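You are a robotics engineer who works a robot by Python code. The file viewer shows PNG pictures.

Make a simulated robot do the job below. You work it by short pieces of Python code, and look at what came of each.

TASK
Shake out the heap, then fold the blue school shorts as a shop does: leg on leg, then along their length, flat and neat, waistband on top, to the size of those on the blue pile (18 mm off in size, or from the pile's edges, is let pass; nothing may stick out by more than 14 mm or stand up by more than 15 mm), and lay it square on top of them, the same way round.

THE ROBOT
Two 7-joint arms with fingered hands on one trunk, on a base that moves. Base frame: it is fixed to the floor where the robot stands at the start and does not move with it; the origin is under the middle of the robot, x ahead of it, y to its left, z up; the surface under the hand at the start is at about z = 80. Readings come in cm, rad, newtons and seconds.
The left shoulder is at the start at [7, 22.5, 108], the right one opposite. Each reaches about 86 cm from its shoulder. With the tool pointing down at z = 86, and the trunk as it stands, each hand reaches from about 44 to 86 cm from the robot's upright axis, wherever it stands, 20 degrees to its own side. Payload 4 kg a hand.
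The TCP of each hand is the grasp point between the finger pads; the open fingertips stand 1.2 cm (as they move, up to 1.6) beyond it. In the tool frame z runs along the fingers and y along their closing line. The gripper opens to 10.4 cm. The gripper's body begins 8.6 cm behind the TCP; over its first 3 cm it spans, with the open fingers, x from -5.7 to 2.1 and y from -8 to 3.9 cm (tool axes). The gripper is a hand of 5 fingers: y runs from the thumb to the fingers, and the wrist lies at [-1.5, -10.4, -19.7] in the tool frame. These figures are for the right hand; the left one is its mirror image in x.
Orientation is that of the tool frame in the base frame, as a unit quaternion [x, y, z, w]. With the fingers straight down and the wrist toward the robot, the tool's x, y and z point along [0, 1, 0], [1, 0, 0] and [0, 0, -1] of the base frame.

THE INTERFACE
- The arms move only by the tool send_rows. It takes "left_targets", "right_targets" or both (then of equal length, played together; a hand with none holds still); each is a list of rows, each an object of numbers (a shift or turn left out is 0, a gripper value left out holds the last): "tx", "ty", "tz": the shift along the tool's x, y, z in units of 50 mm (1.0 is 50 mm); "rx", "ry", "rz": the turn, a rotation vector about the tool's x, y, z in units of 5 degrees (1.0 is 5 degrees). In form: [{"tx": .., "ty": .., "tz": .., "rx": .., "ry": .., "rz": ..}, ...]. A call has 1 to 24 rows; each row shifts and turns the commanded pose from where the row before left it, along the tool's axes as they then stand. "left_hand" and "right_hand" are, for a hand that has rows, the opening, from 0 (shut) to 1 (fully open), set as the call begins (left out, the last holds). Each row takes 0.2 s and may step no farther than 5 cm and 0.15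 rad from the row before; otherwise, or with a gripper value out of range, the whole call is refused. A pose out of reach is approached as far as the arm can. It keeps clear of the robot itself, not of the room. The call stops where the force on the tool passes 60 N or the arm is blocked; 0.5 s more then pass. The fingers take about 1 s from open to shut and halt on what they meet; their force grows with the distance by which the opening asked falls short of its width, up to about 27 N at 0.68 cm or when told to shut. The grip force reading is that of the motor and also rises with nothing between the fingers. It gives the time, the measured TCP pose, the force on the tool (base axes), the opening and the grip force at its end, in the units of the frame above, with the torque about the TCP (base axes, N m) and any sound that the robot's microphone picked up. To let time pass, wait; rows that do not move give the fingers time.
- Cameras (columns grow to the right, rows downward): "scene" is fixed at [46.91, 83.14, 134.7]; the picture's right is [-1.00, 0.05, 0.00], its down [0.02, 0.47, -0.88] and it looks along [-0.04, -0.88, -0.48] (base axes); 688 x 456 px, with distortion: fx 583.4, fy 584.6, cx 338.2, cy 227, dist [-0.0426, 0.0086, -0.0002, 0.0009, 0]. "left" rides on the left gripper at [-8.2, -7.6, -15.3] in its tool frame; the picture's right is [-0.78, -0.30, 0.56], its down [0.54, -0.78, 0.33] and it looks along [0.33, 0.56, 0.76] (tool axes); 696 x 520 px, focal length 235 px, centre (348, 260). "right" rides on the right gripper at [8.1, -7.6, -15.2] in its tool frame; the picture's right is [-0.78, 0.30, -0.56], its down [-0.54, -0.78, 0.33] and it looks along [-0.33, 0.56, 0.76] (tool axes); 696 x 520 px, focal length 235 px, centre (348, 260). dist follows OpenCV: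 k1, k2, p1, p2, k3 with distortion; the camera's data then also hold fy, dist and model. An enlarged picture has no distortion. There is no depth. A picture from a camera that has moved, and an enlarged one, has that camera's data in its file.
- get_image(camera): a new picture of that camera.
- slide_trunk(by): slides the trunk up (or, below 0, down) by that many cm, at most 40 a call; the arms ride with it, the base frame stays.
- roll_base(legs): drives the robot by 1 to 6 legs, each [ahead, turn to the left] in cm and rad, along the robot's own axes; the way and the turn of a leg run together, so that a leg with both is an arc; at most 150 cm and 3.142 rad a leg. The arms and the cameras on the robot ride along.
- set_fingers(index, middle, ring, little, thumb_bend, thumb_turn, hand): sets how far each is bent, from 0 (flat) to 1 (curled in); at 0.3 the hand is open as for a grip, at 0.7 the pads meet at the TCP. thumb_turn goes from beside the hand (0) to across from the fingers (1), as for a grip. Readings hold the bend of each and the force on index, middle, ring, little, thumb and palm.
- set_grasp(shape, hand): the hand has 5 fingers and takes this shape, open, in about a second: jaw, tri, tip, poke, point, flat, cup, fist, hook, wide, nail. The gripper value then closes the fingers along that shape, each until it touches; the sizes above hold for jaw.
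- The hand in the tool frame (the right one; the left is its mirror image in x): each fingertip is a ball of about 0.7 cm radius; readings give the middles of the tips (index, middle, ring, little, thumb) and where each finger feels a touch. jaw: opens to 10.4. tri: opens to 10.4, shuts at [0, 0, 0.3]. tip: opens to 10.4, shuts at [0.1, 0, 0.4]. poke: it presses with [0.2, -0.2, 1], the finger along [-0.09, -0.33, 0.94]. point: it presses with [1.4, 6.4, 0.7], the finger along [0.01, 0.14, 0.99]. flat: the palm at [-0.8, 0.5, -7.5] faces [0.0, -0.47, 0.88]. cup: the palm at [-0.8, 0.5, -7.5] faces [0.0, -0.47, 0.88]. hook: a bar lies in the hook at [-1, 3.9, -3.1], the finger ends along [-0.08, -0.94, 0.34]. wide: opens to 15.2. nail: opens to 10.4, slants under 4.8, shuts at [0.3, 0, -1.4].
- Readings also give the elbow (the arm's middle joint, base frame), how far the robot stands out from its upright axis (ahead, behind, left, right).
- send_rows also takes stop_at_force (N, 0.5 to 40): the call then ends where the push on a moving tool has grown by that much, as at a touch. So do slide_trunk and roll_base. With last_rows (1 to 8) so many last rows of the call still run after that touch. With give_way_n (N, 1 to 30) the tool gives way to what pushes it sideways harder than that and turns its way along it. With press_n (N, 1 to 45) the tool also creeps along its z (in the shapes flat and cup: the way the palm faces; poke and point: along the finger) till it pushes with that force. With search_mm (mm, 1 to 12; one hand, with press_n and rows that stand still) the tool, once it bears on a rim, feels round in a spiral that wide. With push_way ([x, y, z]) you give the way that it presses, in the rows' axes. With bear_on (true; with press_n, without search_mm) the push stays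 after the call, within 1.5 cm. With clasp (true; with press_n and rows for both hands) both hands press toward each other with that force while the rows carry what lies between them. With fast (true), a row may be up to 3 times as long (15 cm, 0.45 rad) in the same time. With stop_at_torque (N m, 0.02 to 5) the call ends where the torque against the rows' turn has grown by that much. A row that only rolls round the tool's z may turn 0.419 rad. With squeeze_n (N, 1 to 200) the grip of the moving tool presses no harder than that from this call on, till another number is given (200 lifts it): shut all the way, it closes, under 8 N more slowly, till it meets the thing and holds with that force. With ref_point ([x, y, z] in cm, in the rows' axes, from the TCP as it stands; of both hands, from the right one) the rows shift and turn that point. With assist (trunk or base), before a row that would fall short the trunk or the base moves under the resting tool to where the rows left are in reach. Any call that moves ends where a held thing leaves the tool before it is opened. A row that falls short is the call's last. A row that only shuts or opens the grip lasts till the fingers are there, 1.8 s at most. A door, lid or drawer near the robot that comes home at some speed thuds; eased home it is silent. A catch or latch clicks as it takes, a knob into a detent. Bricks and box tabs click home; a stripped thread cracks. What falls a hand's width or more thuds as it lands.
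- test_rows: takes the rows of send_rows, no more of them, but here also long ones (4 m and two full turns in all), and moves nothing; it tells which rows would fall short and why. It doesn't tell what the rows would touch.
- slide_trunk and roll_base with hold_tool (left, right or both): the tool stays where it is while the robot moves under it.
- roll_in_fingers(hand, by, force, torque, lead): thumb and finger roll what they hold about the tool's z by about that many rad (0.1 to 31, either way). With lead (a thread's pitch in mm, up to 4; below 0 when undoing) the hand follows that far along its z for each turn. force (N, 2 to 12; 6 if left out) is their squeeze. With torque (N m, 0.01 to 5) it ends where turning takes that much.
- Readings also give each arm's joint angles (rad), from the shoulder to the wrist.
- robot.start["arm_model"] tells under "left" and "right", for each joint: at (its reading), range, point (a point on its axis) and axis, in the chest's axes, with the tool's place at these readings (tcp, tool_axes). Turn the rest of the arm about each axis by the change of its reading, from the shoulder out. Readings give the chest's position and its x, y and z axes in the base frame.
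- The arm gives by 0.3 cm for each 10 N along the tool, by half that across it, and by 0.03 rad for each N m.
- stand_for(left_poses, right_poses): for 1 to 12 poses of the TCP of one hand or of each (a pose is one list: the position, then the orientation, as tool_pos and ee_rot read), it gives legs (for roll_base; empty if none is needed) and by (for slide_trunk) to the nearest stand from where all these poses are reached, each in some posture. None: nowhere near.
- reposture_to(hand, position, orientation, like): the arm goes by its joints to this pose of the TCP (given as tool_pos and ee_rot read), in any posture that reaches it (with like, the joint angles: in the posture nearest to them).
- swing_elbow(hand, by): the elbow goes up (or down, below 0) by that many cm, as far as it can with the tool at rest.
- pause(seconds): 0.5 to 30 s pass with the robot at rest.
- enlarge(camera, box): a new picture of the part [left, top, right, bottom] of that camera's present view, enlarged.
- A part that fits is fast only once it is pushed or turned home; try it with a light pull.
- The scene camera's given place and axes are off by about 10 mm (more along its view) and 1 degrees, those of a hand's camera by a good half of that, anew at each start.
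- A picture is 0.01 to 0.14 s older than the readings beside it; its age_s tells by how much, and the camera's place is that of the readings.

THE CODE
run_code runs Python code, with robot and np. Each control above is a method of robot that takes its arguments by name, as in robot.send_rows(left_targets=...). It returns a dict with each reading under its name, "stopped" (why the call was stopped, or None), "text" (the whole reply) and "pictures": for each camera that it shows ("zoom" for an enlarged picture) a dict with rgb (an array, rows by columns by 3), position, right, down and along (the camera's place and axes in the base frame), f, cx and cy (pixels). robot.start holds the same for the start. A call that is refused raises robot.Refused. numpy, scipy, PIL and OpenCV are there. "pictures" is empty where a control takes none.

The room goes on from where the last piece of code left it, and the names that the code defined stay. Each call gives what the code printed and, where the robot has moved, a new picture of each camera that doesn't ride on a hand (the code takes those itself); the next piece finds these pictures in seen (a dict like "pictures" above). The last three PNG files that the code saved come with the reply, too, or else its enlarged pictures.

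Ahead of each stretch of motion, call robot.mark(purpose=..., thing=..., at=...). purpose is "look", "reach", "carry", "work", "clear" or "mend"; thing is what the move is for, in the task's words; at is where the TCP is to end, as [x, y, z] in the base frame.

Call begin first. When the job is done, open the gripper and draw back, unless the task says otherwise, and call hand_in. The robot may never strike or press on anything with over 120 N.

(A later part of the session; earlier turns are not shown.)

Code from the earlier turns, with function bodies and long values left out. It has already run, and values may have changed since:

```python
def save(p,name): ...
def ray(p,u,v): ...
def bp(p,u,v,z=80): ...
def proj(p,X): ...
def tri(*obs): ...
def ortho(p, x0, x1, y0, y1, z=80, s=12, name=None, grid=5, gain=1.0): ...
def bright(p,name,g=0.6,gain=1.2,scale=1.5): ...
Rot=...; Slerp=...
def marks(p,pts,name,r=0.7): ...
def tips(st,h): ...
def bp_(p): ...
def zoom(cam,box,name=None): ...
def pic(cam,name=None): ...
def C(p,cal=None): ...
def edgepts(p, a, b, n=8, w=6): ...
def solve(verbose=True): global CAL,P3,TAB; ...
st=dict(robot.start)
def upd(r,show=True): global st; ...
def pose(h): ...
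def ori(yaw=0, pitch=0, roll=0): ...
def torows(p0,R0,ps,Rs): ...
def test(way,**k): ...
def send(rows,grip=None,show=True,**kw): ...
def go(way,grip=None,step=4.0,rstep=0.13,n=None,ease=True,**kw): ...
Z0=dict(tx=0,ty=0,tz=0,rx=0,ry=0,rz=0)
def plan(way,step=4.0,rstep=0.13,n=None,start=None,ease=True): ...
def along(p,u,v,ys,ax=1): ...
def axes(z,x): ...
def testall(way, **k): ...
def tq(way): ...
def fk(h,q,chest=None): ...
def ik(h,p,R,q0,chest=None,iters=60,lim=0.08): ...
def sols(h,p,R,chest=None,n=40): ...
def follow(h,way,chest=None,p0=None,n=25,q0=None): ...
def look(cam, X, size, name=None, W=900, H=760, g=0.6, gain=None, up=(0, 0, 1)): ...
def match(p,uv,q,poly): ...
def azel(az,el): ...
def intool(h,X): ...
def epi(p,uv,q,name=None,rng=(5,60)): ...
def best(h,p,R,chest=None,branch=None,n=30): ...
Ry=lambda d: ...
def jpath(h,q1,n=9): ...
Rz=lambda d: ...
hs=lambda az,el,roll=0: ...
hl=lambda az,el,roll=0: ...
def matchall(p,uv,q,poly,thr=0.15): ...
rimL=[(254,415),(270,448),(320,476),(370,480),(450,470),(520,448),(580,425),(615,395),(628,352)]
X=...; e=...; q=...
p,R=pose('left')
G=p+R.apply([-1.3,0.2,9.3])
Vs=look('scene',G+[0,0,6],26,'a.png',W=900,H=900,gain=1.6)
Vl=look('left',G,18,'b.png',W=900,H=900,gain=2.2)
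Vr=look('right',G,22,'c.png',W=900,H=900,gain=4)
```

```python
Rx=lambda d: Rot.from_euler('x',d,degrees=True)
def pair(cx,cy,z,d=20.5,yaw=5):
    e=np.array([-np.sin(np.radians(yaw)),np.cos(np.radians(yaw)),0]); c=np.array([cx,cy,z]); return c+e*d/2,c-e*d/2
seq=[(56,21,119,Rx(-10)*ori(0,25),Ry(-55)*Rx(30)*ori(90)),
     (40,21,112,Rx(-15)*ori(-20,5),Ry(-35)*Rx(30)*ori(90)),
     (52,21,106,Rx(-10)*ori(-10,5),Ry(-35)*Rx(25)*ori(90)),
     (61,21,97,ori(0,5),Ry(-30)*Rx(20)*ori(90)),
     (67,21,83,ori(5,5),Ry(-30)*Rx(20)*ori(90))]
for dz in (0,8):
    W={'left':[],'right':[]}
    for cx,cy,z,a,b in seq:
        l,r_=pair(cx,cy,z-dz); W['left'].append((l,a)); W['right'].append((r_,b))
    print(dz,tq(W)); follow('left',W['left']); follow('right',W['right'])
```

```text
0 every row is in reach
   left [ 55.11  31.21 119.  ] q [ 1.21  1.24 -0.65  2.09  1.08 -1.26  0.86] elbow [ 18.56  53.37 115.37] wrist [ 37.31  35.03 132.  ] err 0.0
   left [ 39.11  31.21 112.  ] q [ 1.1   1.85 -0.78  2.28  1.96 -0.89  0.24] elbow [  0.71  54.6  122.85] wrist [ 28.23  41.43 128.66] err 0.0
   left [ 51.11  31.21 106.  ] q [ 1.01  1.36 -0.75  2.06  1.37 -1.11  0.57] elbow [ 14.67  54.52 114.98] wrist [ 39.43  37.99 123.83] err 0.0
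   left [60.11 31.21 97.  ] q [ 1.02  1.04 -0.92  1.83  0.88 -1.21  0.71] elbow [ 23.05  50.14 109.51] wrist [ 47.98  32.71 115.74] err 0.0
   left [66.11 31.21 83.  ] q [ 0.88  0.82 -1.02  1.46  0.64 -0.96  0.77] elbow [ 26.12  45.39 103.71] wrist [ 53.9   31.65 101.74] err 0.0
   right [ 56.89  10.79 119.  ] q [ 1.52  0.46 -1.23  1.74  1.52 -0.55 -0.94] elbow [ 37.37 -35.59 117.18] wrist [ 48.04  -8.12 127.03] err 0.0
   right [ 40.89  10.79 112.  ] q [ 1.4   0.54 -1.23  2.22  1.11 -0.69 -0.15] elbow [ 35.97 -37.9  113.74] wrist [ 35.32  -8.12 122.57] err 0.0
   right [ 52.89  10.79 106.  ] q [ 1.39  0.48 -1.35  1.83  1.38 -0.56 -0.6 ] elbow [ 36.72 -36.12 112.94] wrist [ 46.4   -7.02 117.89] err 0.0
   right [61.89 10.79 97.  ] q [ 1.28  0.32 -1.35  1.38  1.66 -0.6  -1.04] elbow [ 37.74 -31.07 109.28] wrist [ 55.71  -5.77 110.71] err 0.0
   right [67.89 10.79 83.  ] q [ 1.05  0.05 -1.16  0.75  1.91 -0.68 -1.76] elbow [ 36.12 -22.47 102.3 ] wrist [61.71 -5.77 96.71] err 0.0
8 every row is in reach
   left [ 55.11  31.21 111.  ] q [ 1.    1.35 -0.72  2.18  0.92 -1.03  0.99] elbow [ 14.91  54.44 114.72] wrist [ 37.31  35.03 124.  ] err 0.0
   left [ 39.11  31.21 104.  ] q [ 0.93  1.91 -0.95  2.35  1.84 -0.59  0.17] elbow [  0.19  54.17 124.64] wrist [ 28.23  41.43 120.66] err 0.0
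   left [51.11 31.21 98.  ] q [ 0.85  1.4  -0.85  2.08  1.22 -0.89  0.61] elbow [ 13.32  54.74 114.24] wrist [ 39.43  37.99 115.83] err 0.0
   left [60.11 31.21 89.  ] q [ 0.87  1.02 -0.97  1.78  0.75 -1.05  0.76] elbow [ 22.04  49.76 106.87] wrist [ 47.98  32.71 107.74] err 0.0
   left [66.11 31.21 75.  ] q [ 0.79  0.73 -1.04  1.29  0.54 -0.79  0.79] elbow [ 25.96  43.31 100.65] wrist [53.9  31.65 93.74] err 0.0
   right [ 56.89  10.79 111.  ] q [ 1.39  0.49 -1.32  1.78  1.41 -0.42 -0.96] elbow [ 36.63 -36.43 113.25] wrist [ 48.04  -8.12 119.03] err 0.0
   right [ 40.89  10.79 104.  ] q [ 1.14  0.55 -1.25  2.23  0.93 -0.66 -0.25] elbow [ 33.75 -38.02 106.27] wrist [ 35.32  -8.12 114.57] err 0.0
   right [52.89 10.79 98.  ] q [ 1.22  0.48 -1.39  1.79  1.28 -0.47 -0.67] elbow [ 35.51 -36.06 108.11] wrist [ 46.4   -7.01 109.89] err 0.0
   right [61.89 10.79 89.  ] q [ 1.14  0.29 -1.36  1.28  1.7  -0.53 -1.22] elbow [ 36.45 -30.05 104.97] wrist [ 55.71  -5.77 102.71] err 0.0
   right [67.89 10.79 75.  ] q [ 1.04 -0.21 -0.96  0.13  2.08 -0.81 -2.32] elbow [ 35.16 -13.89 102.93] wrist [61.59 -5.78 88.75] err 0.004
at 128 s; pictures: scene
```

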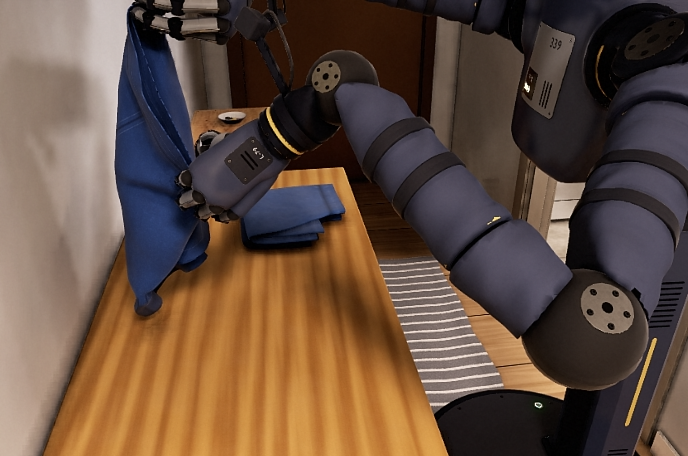

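```python
l,r_=pair(56,21,119,d=20.0)
w={'left':[((58,27,111),Slerp([0,1],Rot.concatenate([pose('left')[1],seq[0][3]]))(0.5)),(l,seq[0][3])],
   'right':[((60.5,12,122.5),Slerp([0,1],Rot.concatenate([pose('right')[1],seq[0][4]]))(0.5)),(r_,seq[0][4])]}
r=test(w,rstep=0.11)
if 'every row' in r['text']:
    robot.mark(purpose='work',thing='spread the shorts by the waistband to shake them out',at=l.tolist())
    go(w,rstep=0.11)
    print(st['left_joint angles'],st['right_joint angles'],st['left_fingertips'],st['right_fingertips'])
    Vs=look('scene',(56,21,105),46,'a.png',W=900,H=900);L2=pic('left');bright(L2,'b.png');R2=pic('right');bright(R2,'c.png',gain=2)
```

```text
14 every row is in reach
left fingertips at the last pose, as now bent (base frame): [[55.4, 30.4, 118.8], [55.4, 31.9, 118.4], [55.0, 33.8, 118.5], [54.7, 35.4, 119.4], [54.3, 31.0, 118.2]]
right fingertips at the last pose, as now bent (base frame): [[56.7, 11.4, 118.4], [57.7, 11.7, 119.6], [58.5, 11.0, 121.3], [58.3, 10.6, 123.1], [57.7, 10.2, 118.9]]
t 130.9 stopped None
  left [55.12, 30.95, 118.96] F [1.9, -5.3, 0.5] open 0.0 grip 27.3 ff [0.1, 0.0, 0.0, 0.0, 0.1, 0.0]
  right [56.75, 11.28, 119.01] F [-0.2, 3.3, 2.8] open 0.0 grip 27.0 ff [0.0, 0.1, 0.0, 0.1, 0.1, 0.1]
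[1.201, 1.236, -0.641, 2.093, 1.073, -1.265, 0.86] [1.525, 0.456, -1.236, 1.737, 1.513, -0.541, -0.93] [[-0.73, 0.25, 0.49], [1.25, -0.04, 0.38], [2.85, -0.04, 0.02], [4.22, 0.1, -1.25], [0.08, -1.02, 0.25]] [[0.56, 0.18, 0.41], [-1.0, 0.47, 0.63], [-2.84, -0.16, 0.06], [-4.18, 0.25, -1.18], [-0.53, -1.01, 0.3]]
at 132 s; pictures: scene, a.png, b.png, c.png
```

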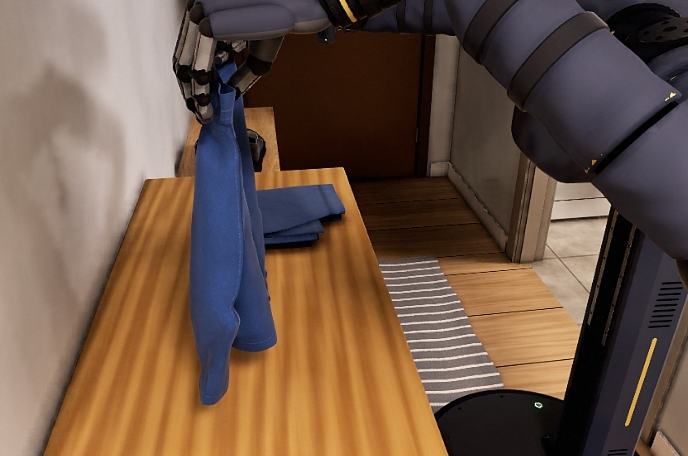

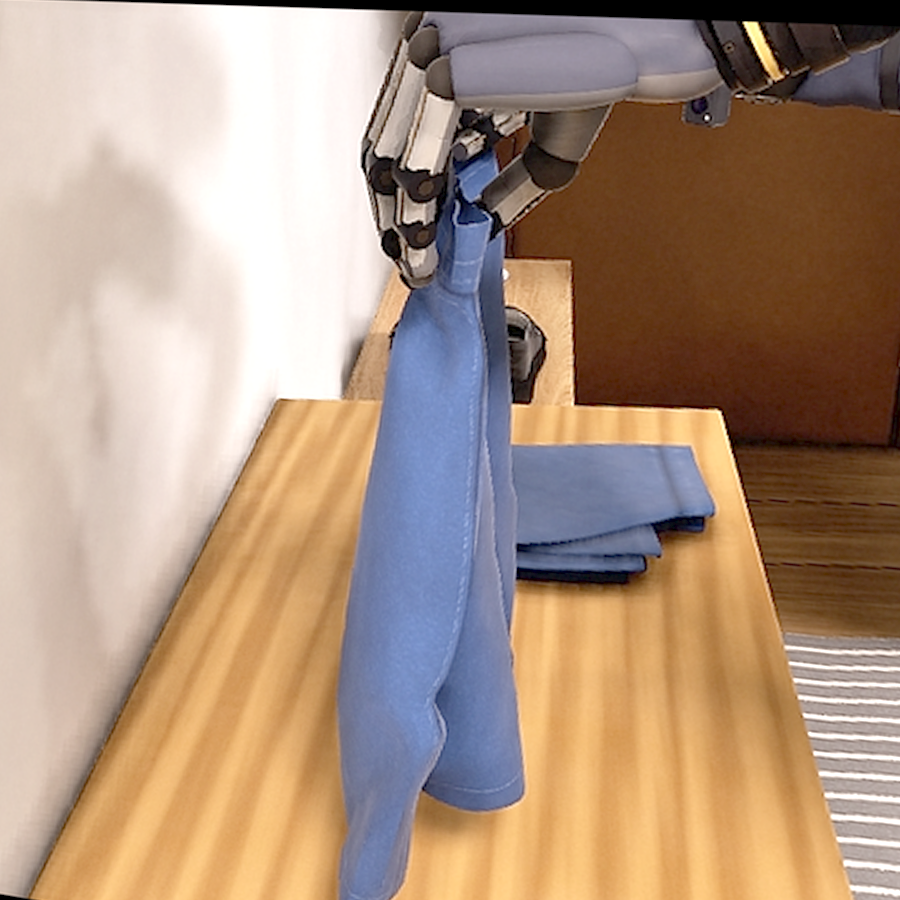

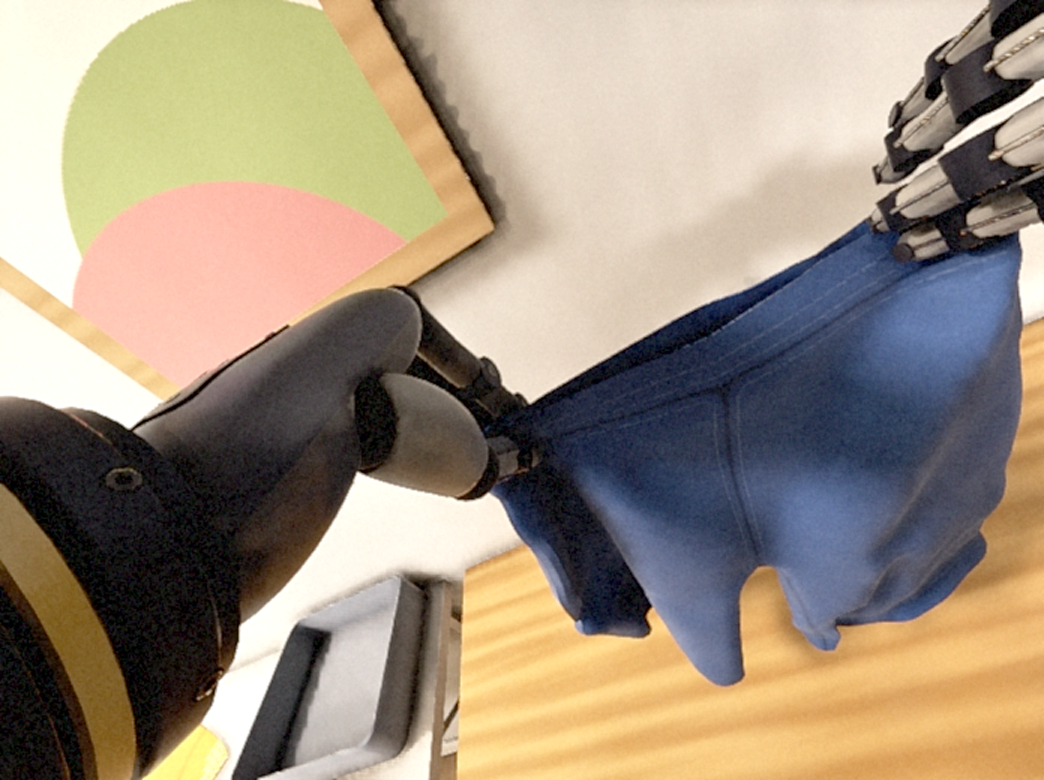

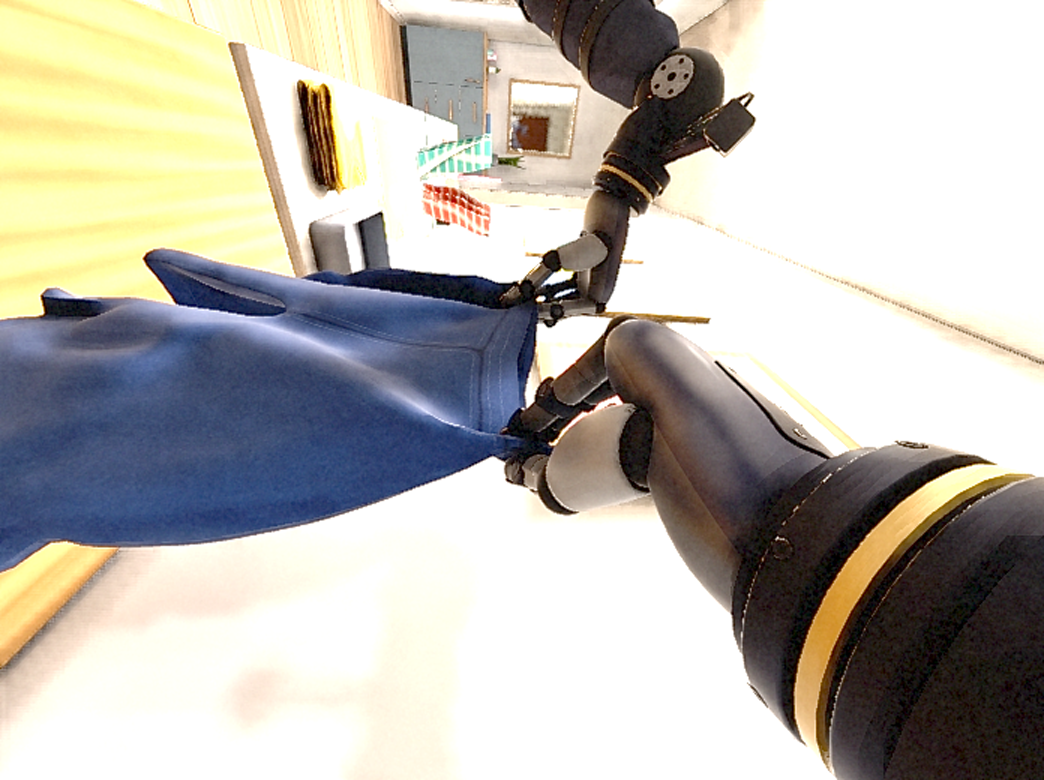

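```python
upd(robot.pause(seconds=0.5))
Rl=pose('left')[1];Rr=pose('right')[1]
way=[(56,119),(55,128),(55,128),(57.5,117),(57.5,117),(55,128),(55,128),(57,117),(57,117),(56,119),(56,119)]
Lp=[pair(x,21,z,d=19.3)[0] for x,z in way];Rp=[pair(x,21,z,d=19.3)[1] for x,z in way]
rows={'left':torows(*pose('left'),Lp,[Rl]*len(way)),'right':torows(*pose('right'),Rp,[Rr]*len(way))}
t=robot.test_rows(left_targets=rows['left'],right_targets=rows['right'])['text'].split('\n')[0]; print(t)
if 'every row' in t:
    robot.mark(purpose='work',thing='shake out the blue school shorts',at=Lp[-1].tolist())
    send(rows,fast=True)
    upd(robot.pause(seconds=1.5))
    print(st['left_fingertips'],st['right_fingertips'])
    Vs=look('scene',(56,21,103),46,'a.png',W=900,H=900);Vl=look('left',(56,21,104),56,'b.png',W=900,H=800);Vr=look('right',(56,21,104),56,'c.png',W=900,H=800)
```

```text
t 134.7 stopped None
  left [55.13, 30.92, 118.96] F [1.7, -5.9, 0.6] open 0.0 grip 26.9 ff [0.0, 0.0, 0.1, 0.0, 0.0, 0.0]
  right [56.77, 11.25, 119.01] F [-0.1, 3.0, 2.0] open 0.0 grip 27.2 ff [0.1, 0.0, 0.1, 0.0, 0.0, 0.0]
every row is in reach
t 137.4 stopped None
  left [55.19, 30.68, 119.09] F [2.0, -3.7, 0.3] open 0.0 grip 26.9 ff [0.0, 0.0, 0.0, 0.1, 0.1, 0.0]
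  right [56.96, 11.25, 118.86] F [-0.4, 2.3, 1.2] open 0.0 grip 27.2 ff [0.0, 0.0, 0.0, 0.0, 0.0, 0.0]
t 138.9 stopped None
  left [55.16, 30.7, 119.12] F [1.8, -2.9, 0.7] open 0.0 grip 27.0 ff [0.0, 0.0, 0.0, 0.0, 0.0, 0.0]
  right [56.91, 11.29, 118.92] F [-0.5, 2.3, 1.9] open 0.0 grip 26.9 ff [0.1, 0.0, 0.0, 0.0, 0.0, 0.0]
[[-0.73, 0.25, 0.49], [1.25, -0.04, 0.38], [2.85, -0.04, 0.02], [4.22, 0.1, -1.25], [0.1, -0.98, 0.32]] [[0.56, 0.18, 0.41], [-1.0, 0.47, 0.63], [-2.84, -0.16, 0.06], [-4.18, 0.25, -1.18], [-0.53, -1.01, 0.3]]
at 140 s; pictures: scene, a.png, b.png, c.png
```

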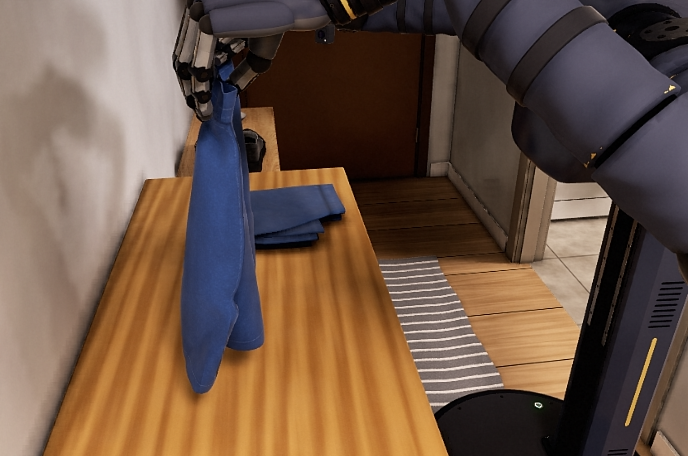

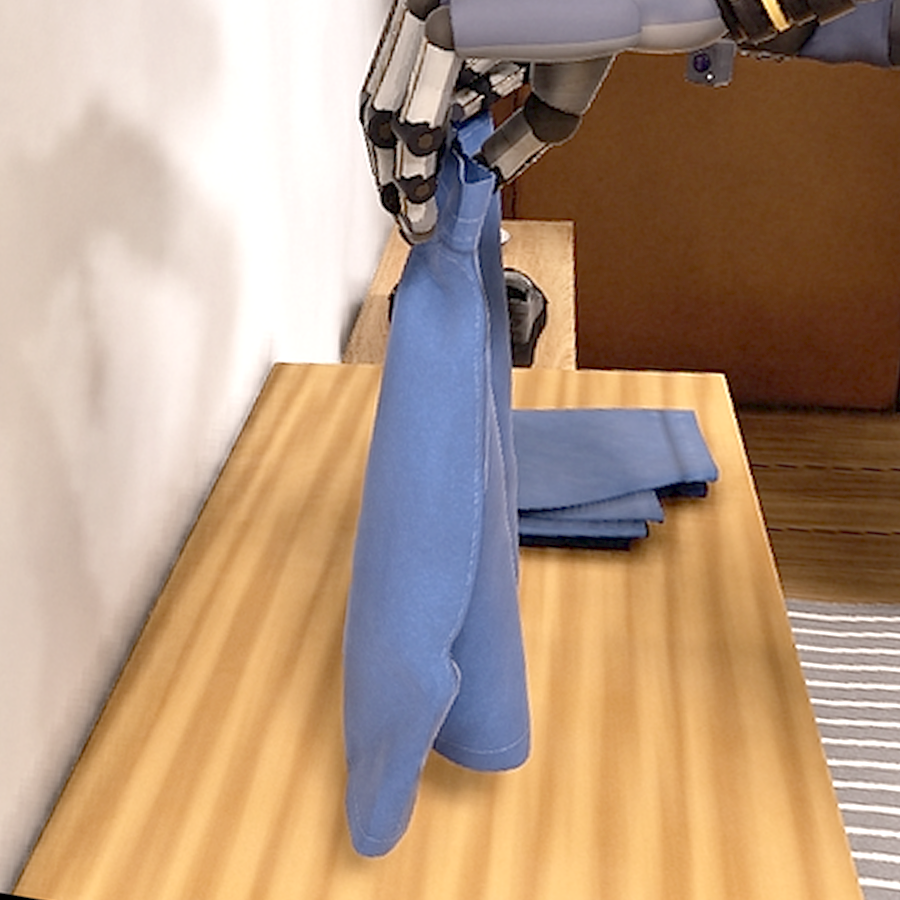

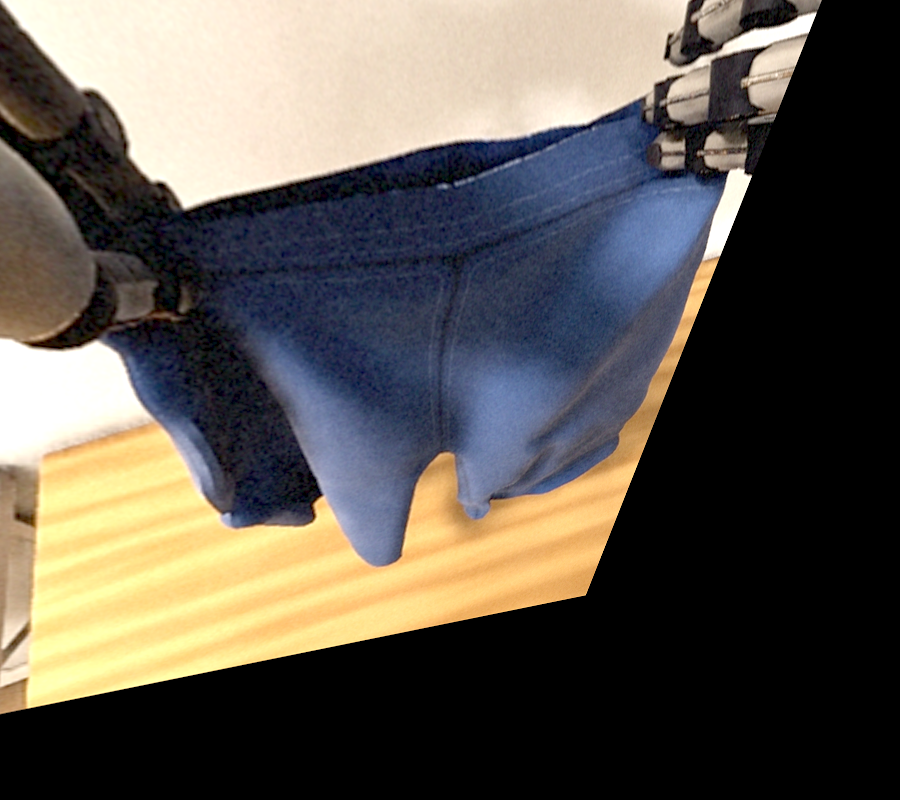

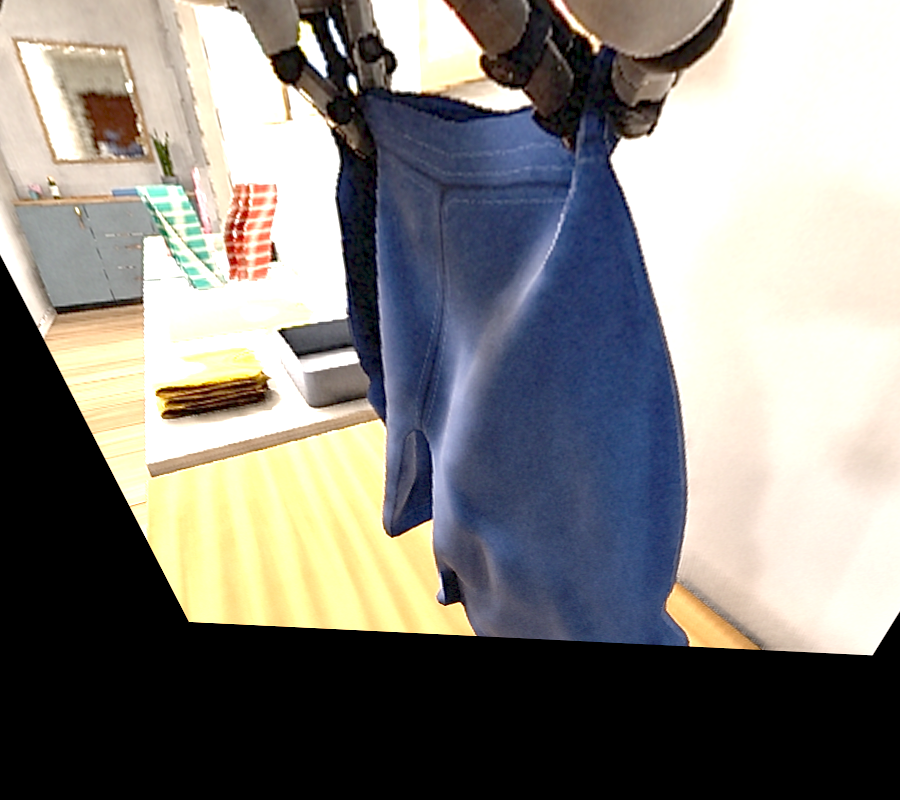

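```python
print('outer L',tri((Vs,380,853),(Vl,232,526)))
print('inner L',tri((Vs,505,768),(Vl,388,565)),tri((Vr,392,535),(Vl,388,565)))
print('inner R',tri((Vr,442,602),(Vl,478,518)))
print('crotch',tri((Vr,415,430),(Vl,443,453)))
print('centre band',tri((Vr,443,187),(Vl,458,260)))
```

```text
outer L (array([56.29, 38.72, 92.28]), [0.06, 0.06])
inner L (array([51.52, 27.79, 88.32]), [0.63, 0.63]) (array([52.3 , 27.75, 88.14]), [1.36, 1.36])
inner R (array([53.58, 19.32, 88.43]), [0.99, 0.99])
crotch (array([ 53.85,  22.11, 101.68]), [0.18, 0.18])
centre band (array([ 55.46,  20.82, 116.13]), [0.09, 0.09])
at 140 s; pictures: none, as the robot has not moved
```

```python
seq=[(44,21,116,Rx(-15)*ori(-15,10),Ry(-42)*Rx(30)*ori(90)),
     (39,21,112.5,Rx(-15)*ori(-20,5),Ry(-35)*Rx(30)*ori(90)),
     (50,21,107.5,Rx(-10)*ori(-10,5),Ry(-35)*Rx(25)*ori(90)),
     (60,21,98,ori(0,3),Ry(-30)*Rx(20)*ori(90)),
     (65.5,21,88,ori(5,0),Ry(-28)*Rx(18)*ori(92)),
     (67.5,21,83,ori(5,-5),Ry(-28)*Rx(15)*ori(93))]
W={'left':[],'right':[]}
for cx,cy,z,a,b in seq:
    l,r_=pair(cx,cy,z,d=19.3); W['left'].append((l,a)); W['right'].append((r_,b))
r=test(W,step=3.6)
if 'every row' in r['text']:
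    robot.mark(purpose='carry',thing='lay the shaken shorts flat on the table',at=W['left'][-1][0].tolist())
    go(W,step=3.6)
    print(st['left_joint angles'],st['right_joint angles'])
    S2=pic('scene');ortho(C(S2),28,80,-12,50,z=80.7,s=15,name='a.png',gain=1.3)
    L2=pic('left');bright(L2,'b.png');R2=pic('right');bright(R2,'c.png',gain=2)
```

```text
19 every row is in reach
left fingertips at the last pose, as now bent (base frame): [[66.9, 30.0, 82.5], [66.5, 31.9, 82.5], [66.3, 33.4, 82.9], [66.5, 34.9, 84.1], [65.6, 30.7, 82.7]]
right fingertips at the last pose, as now bent (base frame): [[68.1, 11.3, 82.5], [69.5, 11.7, 83.2], [70.9, 11.1, 84.4], [71.6, 11.2, 86.2], [69.2, 10.2, 82.9]]
t 146.3 stopped None
  left [66.71, 30.47, 83.17] F [1.0, -3.0, 1.2] open 0.0 grip 26.7 ff [0.0, 0.1, 0.0, 0.0, 0.0, 0.1]
  right [68.39, 11.21, 83.19] F [-2.4, 2.0, 3.7] open 0.0 grip 27.4 ff [0.0, 0.1, 0.1, 0.1, 0.1, 0.0]
[0.983, 0.723, -1.021, 1.29, 0.815, -1.093, 0.609] [1.117, 0.003, -1.223, 0.677, 1.854, -0.717, -1.679]
at 146 s; pictures: scene, a.png, b.png, c.png
```

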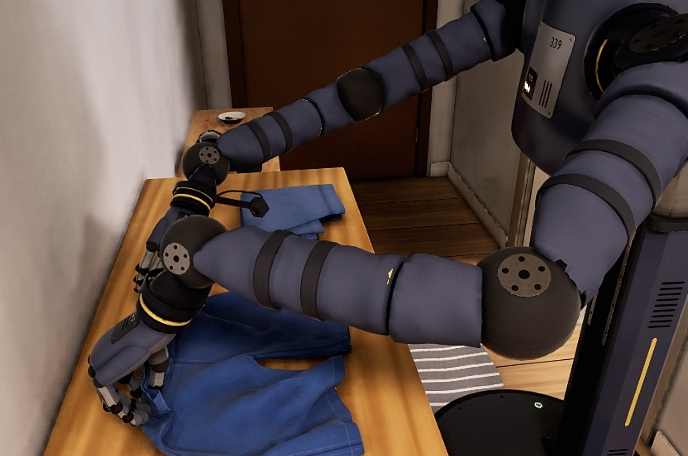

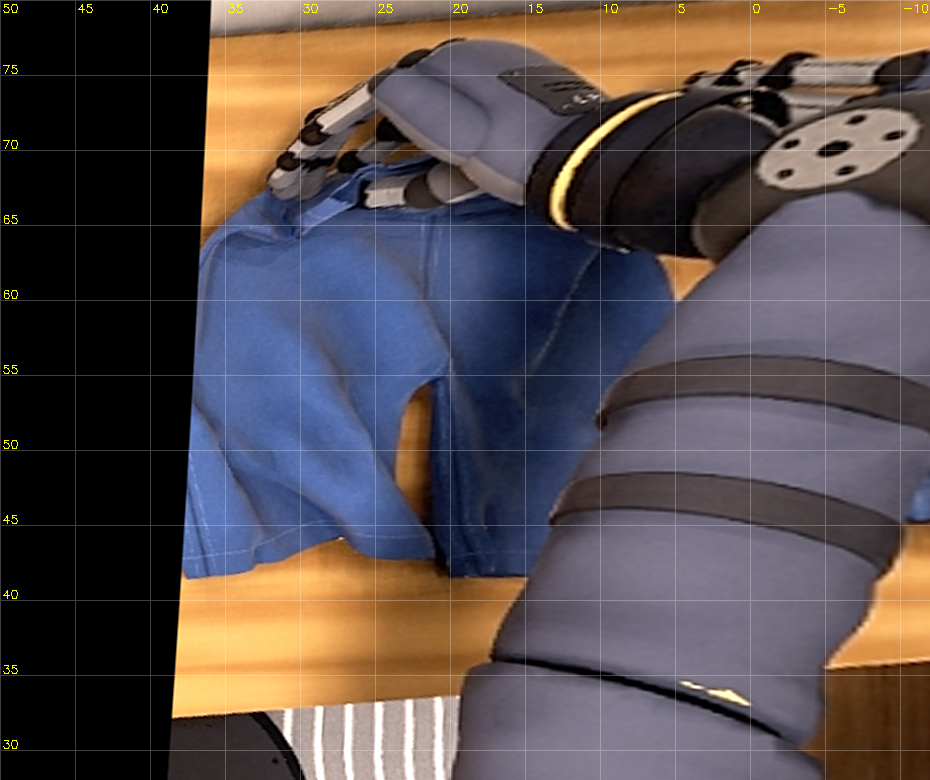

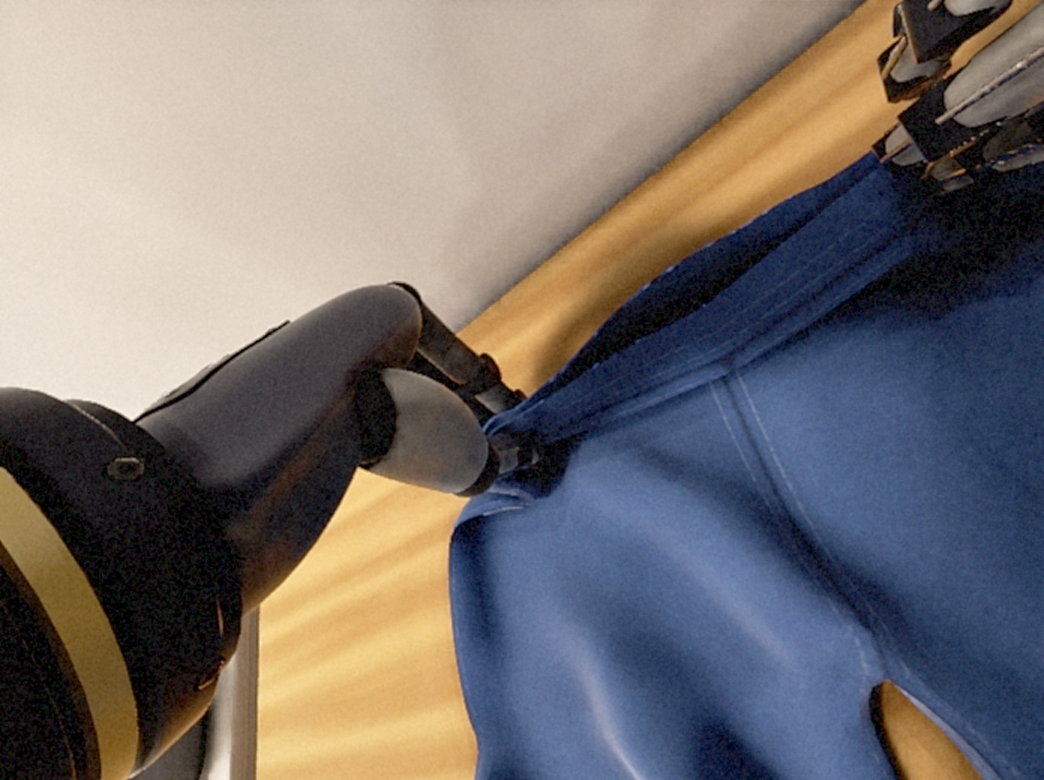

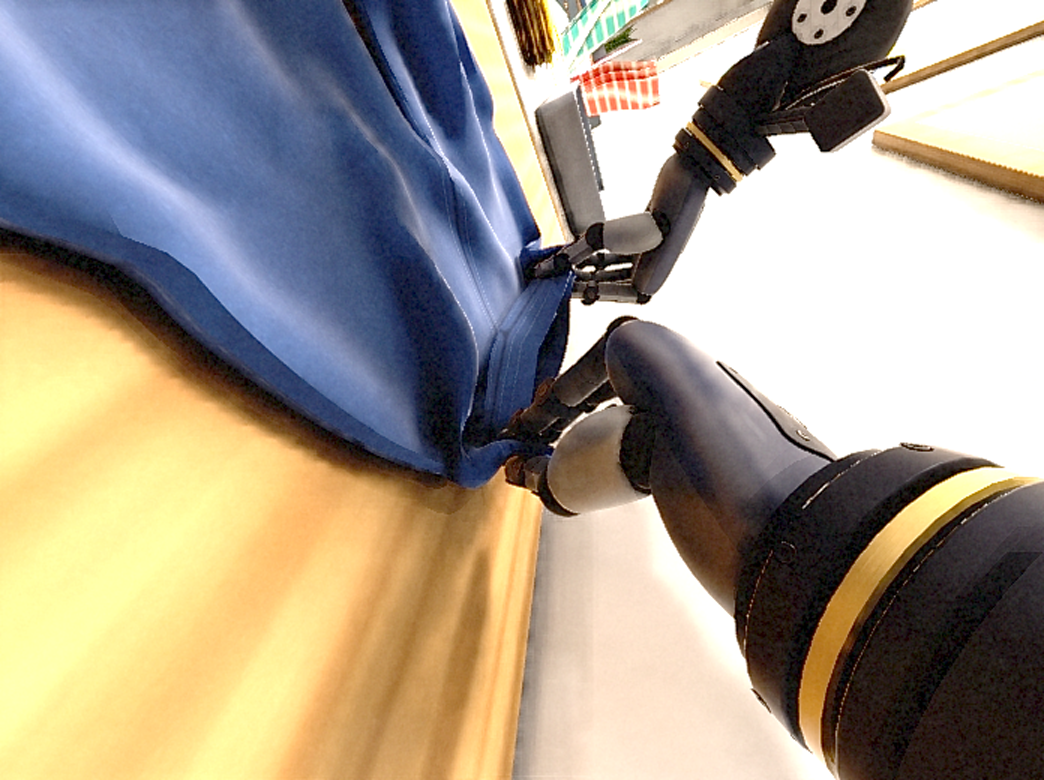

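```python
l,r_=pair(71.3,21,82.6,d=19.3)
W={'left':[(l,ori(5,-8))],'right':[(r_,Ry(-40)*Rx(12)*ori(93))]}
r=test(W,step=1.5,rstep=0.08)
if 'every row' in r['text']:
    robot.mark(purpose='carry',thing='lay the shaken shorts flat on the table',at=l.tolist())
    go(W,step=1.5,rstep=0.08)
    print(st['left_joint angles'],st['right_joint angles'])
    S2=pic('scene');ortho(C(S2),28,80,-12,50,z=80.7,s=15,name='a.png',gain=1.3)
    L2=pic('left');bright(L2,'b.png');R2=pic('right');bright(R2,'c.png',gain=2)
```

```text
4 every row is in reach
left fingertips at the last pose, as now bent (base frame): [[70.7, 30.1, 81.9], [70.2, 32.0, 82.0], [70.0, 33.6, 82.4], [70.3, 35.0, 83.5], [69.4, 30.7, 82.2]]
right fingertips at the last pose, as now bent (base frame): [[72.0, 11.4, 81.9], [73.3, 11.9, 82.8], [74.4, 11.3, 84.3], [74.6, 11.4, 86.2], [73.0, 10.3, 82.5]]
t 147.7 stopped None
  left [70.45, 30.6, 82.56] F [1.6, -3.6, 0.9] open 0.0 grip 27.2 ff [0.1, 0.0, 0.0, 0.0, 0.1, 0.1]
  right [72.05, 11.41, 82.57] F [-3.3, 2.2, 2.8] open 0.0 grip 26.4 ff [0.1, 0.0, 0.0, 0.0, 0.0, 0.0]
[1.077, 0.569, -1.025, 0.979, 0.878, -1.089, 0.445] [1.136, -0.059, -1.295, 0.564, 1.906, -0.552, -1.869]
at 148 s; pictures: scene, a.png, b.png, c.png
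```

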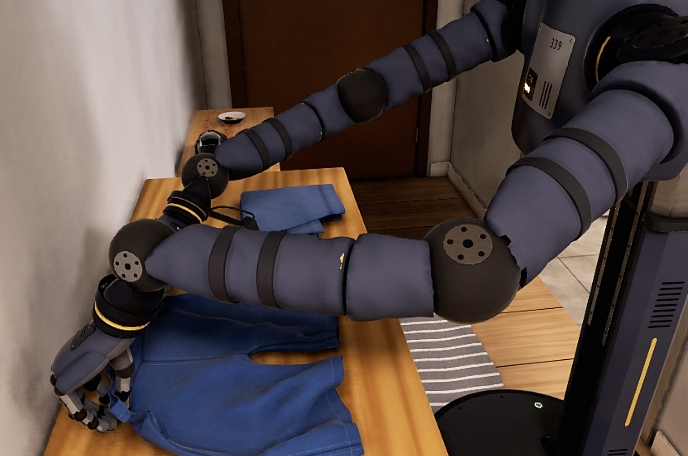

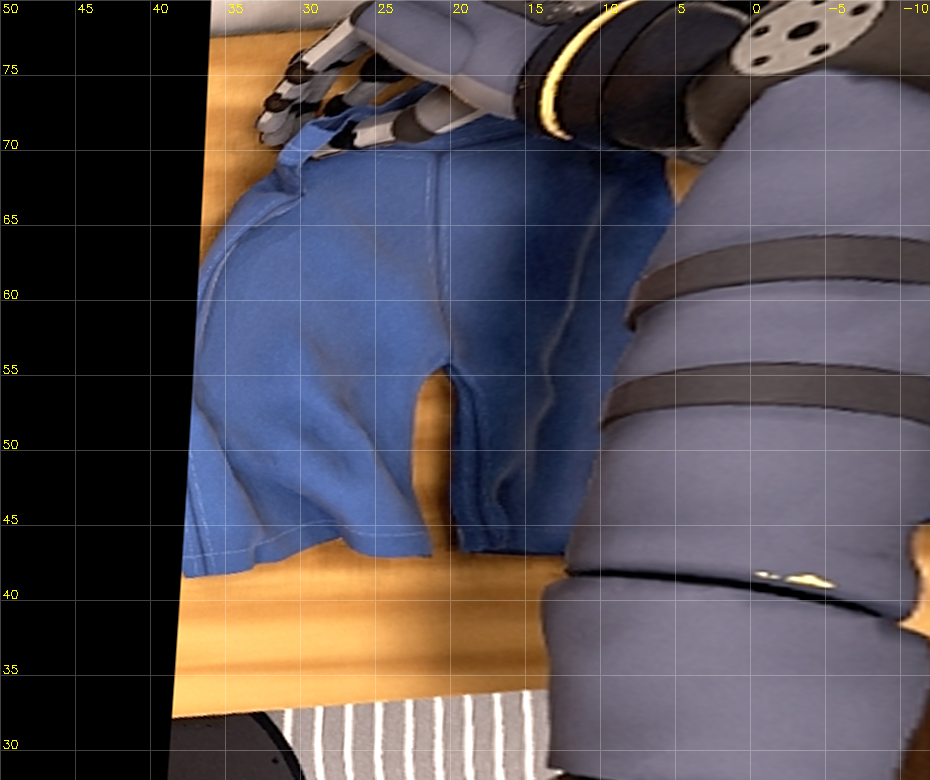

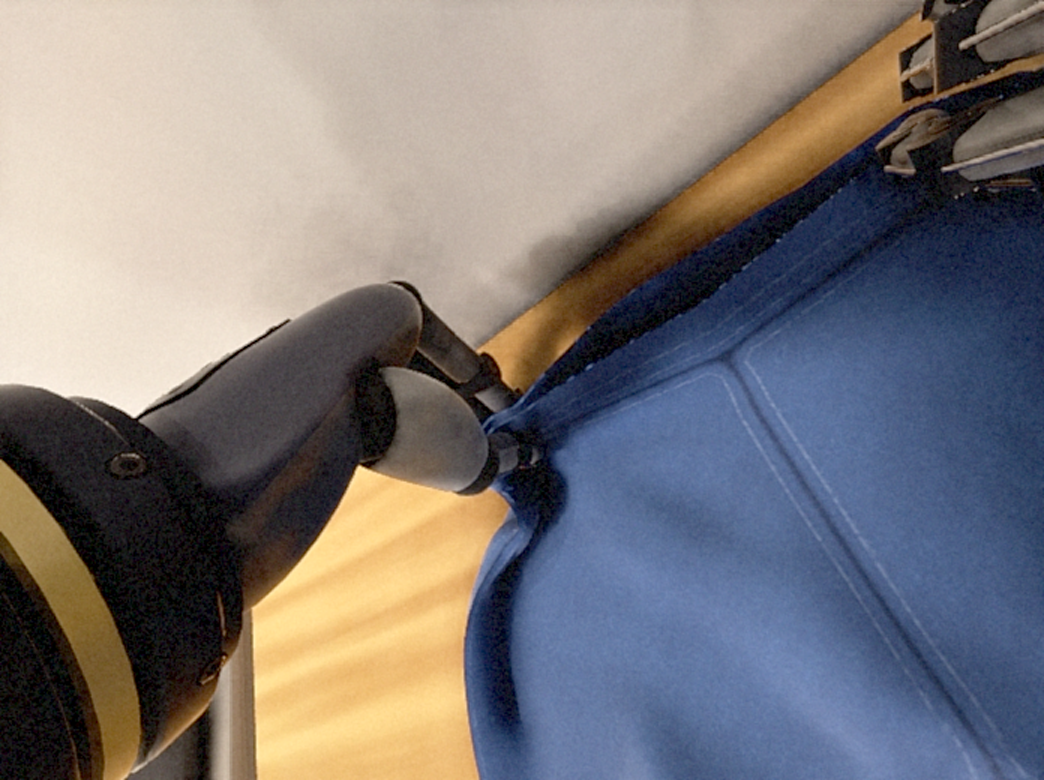

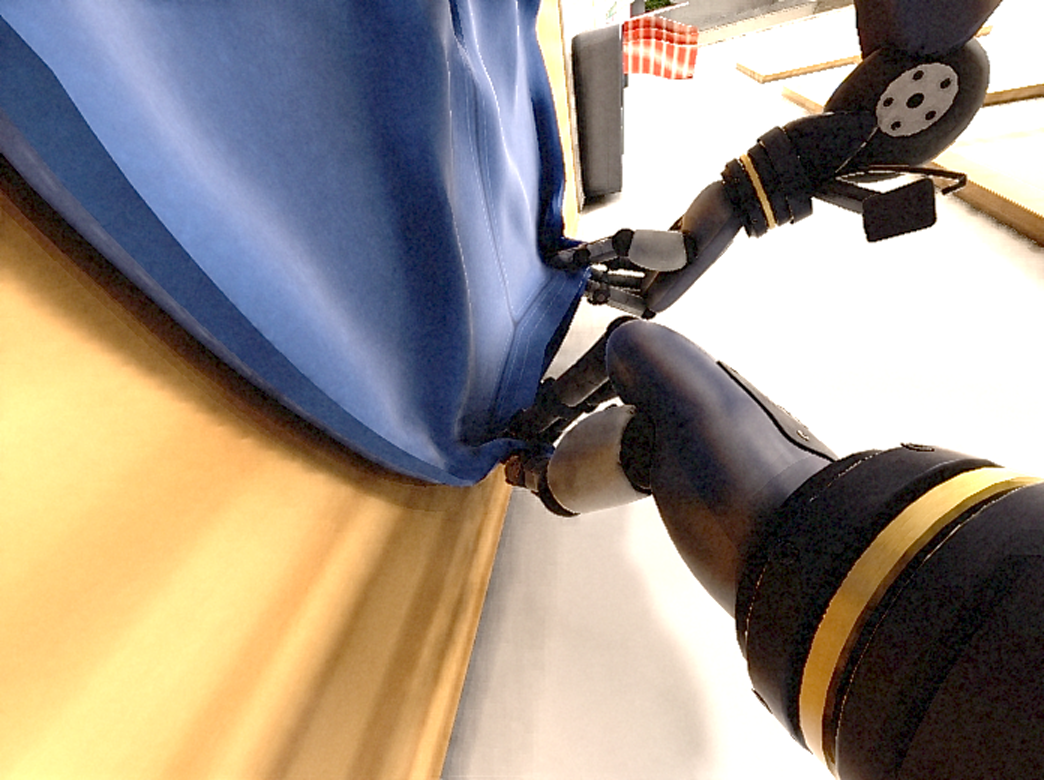

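```python
robot.mark(purpose='clear',thing='let go of the waistband',at=[70,33,90])
upd(robot.send_rows(left_targets=[Z0]*4,right_targets=[Z0]*4,left_hand=0.33,right_hand=0.33))
pl,Rl=pose('left');pr,Rr=pose('right')
W={'left':[(pl+[0.5,1.0,4],Rl),((66,38,94),ori(-20,5)),((50,43,101),ori(-75,0))],
   'right':[(pr+[0,-1.5,4],Rr),((66,5,94),Ry(-30)*ori(90)),((50,1,101),ori(80,0))]}
r=test(W)
if 'every row' in r['text']:
    robot.mark(purpose='reach',thing='outer hem corners of the shorts',at=[50,43,101])
    go(W)
    print(st['left_joint angles'],st['right_joint angles'])
    S2=pic('scene');L2=pic('left');R2=pic('right')
    ortho(C(S2),28,80,-12,50,z=80.7,s=15,name='a.png',gain=1.3)
    ortho(C(L2),28,80,-12,50,z=80.7,s=15,name='b.png',gain=1.5);ortho(C(R2),28,80,-12,50,z=80.7,s=15,name='c.png',gain=1.8)
```

```text
t 150.4 stopped None
  left [70.54, 30.53, 82.64] F [2.0, 1.2, 1.6] open 3.33 grip 0.1 ff [0.0, 0.0, 0.0, 0.0, 0.0, 0.0]
  right [72.04, 11.51, 82.57] F [-0.9, -1.4, 0.9] open 3.56 grip 0.0 ff [0.0, 0.1, 0.0, 0.1, 0.0, 0.1]
14 every row is in reach
left fingertips at the last pose, as now bent (base frame): [[49.9, 40.8, 100.3], [51.5, 41.2, 100.3], [53.2, 41.6, 100.7], [54.6, 41.8, 101.9], [49.2, 45.7, 100.4]]
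right fingertips at the last pose, as now bent (base frame): [[49.9, 3.5, 100.5], [51.6, 3.2, 100.5], [53.2, 2.9, 100.9], [54.6, 2.8, 102.1], [49.6, -1.6, 100.6]]
t 153.7 stopped None
  left [49.79, 43.24, 100.71] F [3.3, 0.0, -0.5] open 3.3 grip 0.1 ff [0.0, 0.0, 0.0, 0.1, 0.0, 0.0]
  right [50.0, 0.95, 100.9] F [1.4, -2.3, 2.0] open 3.56 grip 0.0 ff [0.1, 0.0, 0.0, 0.1, 0.1, 0.0]
[1.005, 1.215, -0.702, 1.377, 1.923, -1.621, -1.164] [1.676, 0.532, -1.618, 1.73, 1.801, -0.939, -0.251]
at 154 s; pictures: scene, a.png, b.png, c.png
```

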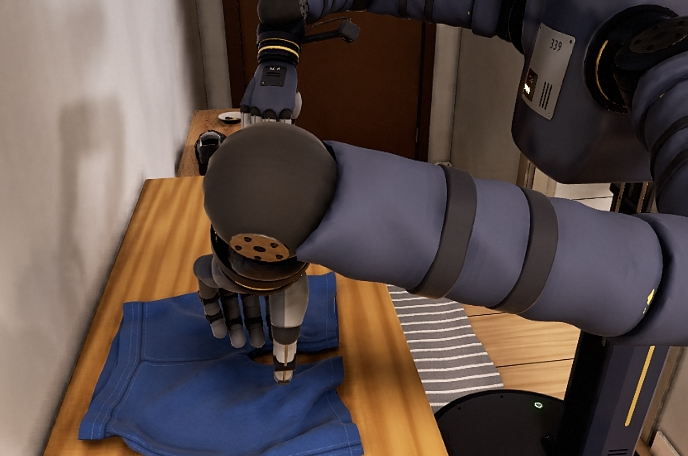

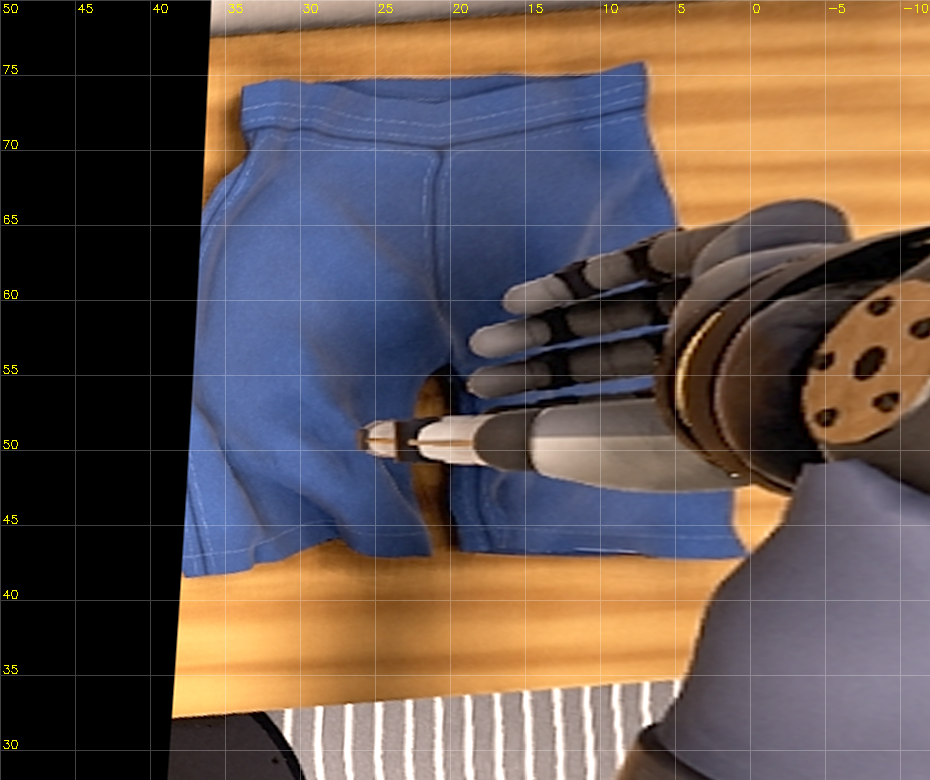

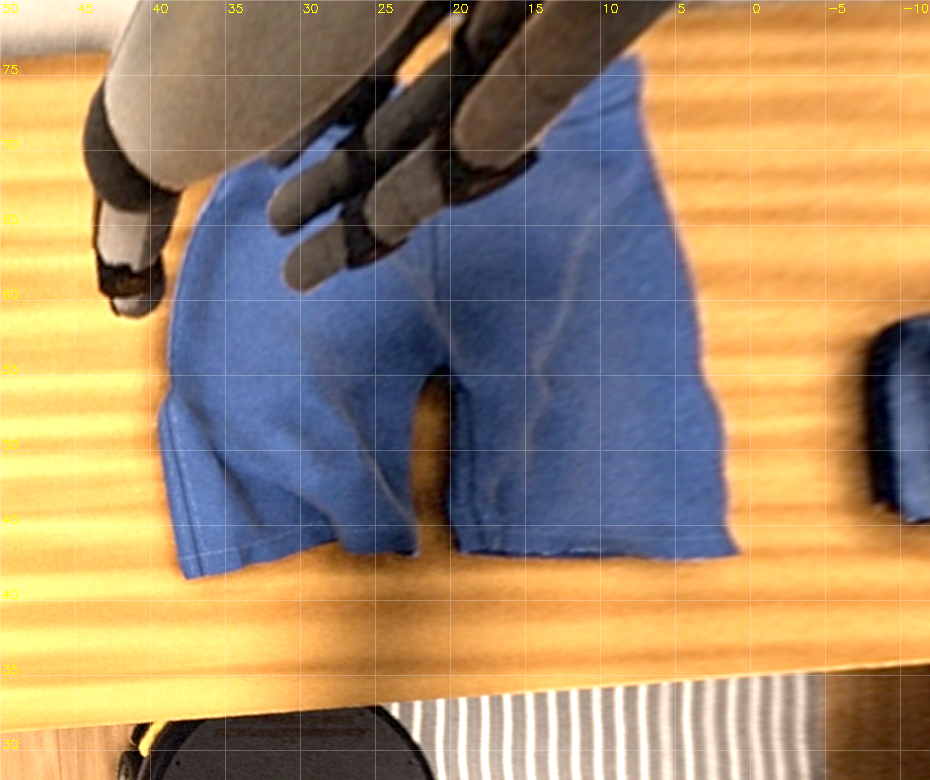

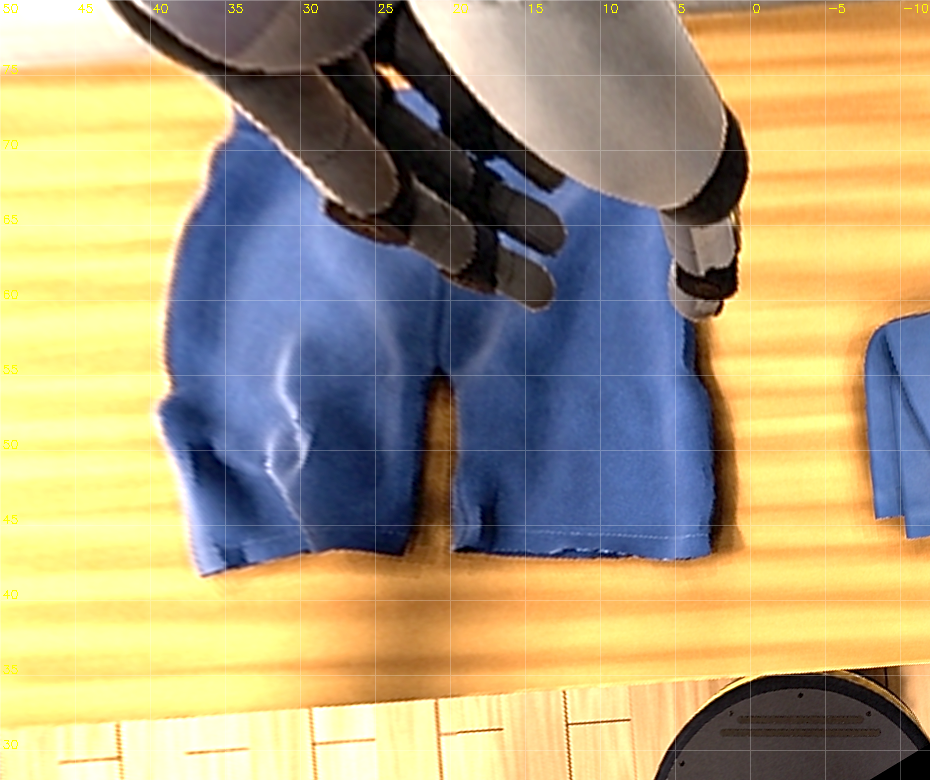

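```python
def top(cam,x0,x1,y0,y1,z=80.7,s=25,name=None,grid=2,gain=None):
    b=C(pic(cam)); hh,ww=b['rgb'].shape[:2]
    P=np.array([[x,y,z] for x in np.linspace(x0,x1,7) for y in np.linspace(y0,y1,7)]); P=P[(P-b['position'])@b['along']>1]; uv=proj(b,P)
    zz=zoom(cam,[max(0,uv[:,0].min()-3),max(0,uv[:,1].min()-3),min(ww,uv[:,0].max()+5),min(hh,uv[:,1].max()+5)])
    return ortho(C(zz),x0,x1,y0,y1,z=z,s=s,name=name,grid=grid,gain=gain or {'scene':1.4,'left':1.6,'right':1.9}[cam])
Va=look('left',(48,31,81),28,'a.png',W=1000,H=800,up=(1,0,0));Vb=look('right',(48,9,81),28,'b.png',W=1000,H=800,up=(1,0,0));Vc=look('right',(48,31,81),28,'c.png',W=1000,H=700)
```

```text
at 154 s; pictures: a.png, b.png, c.png
```

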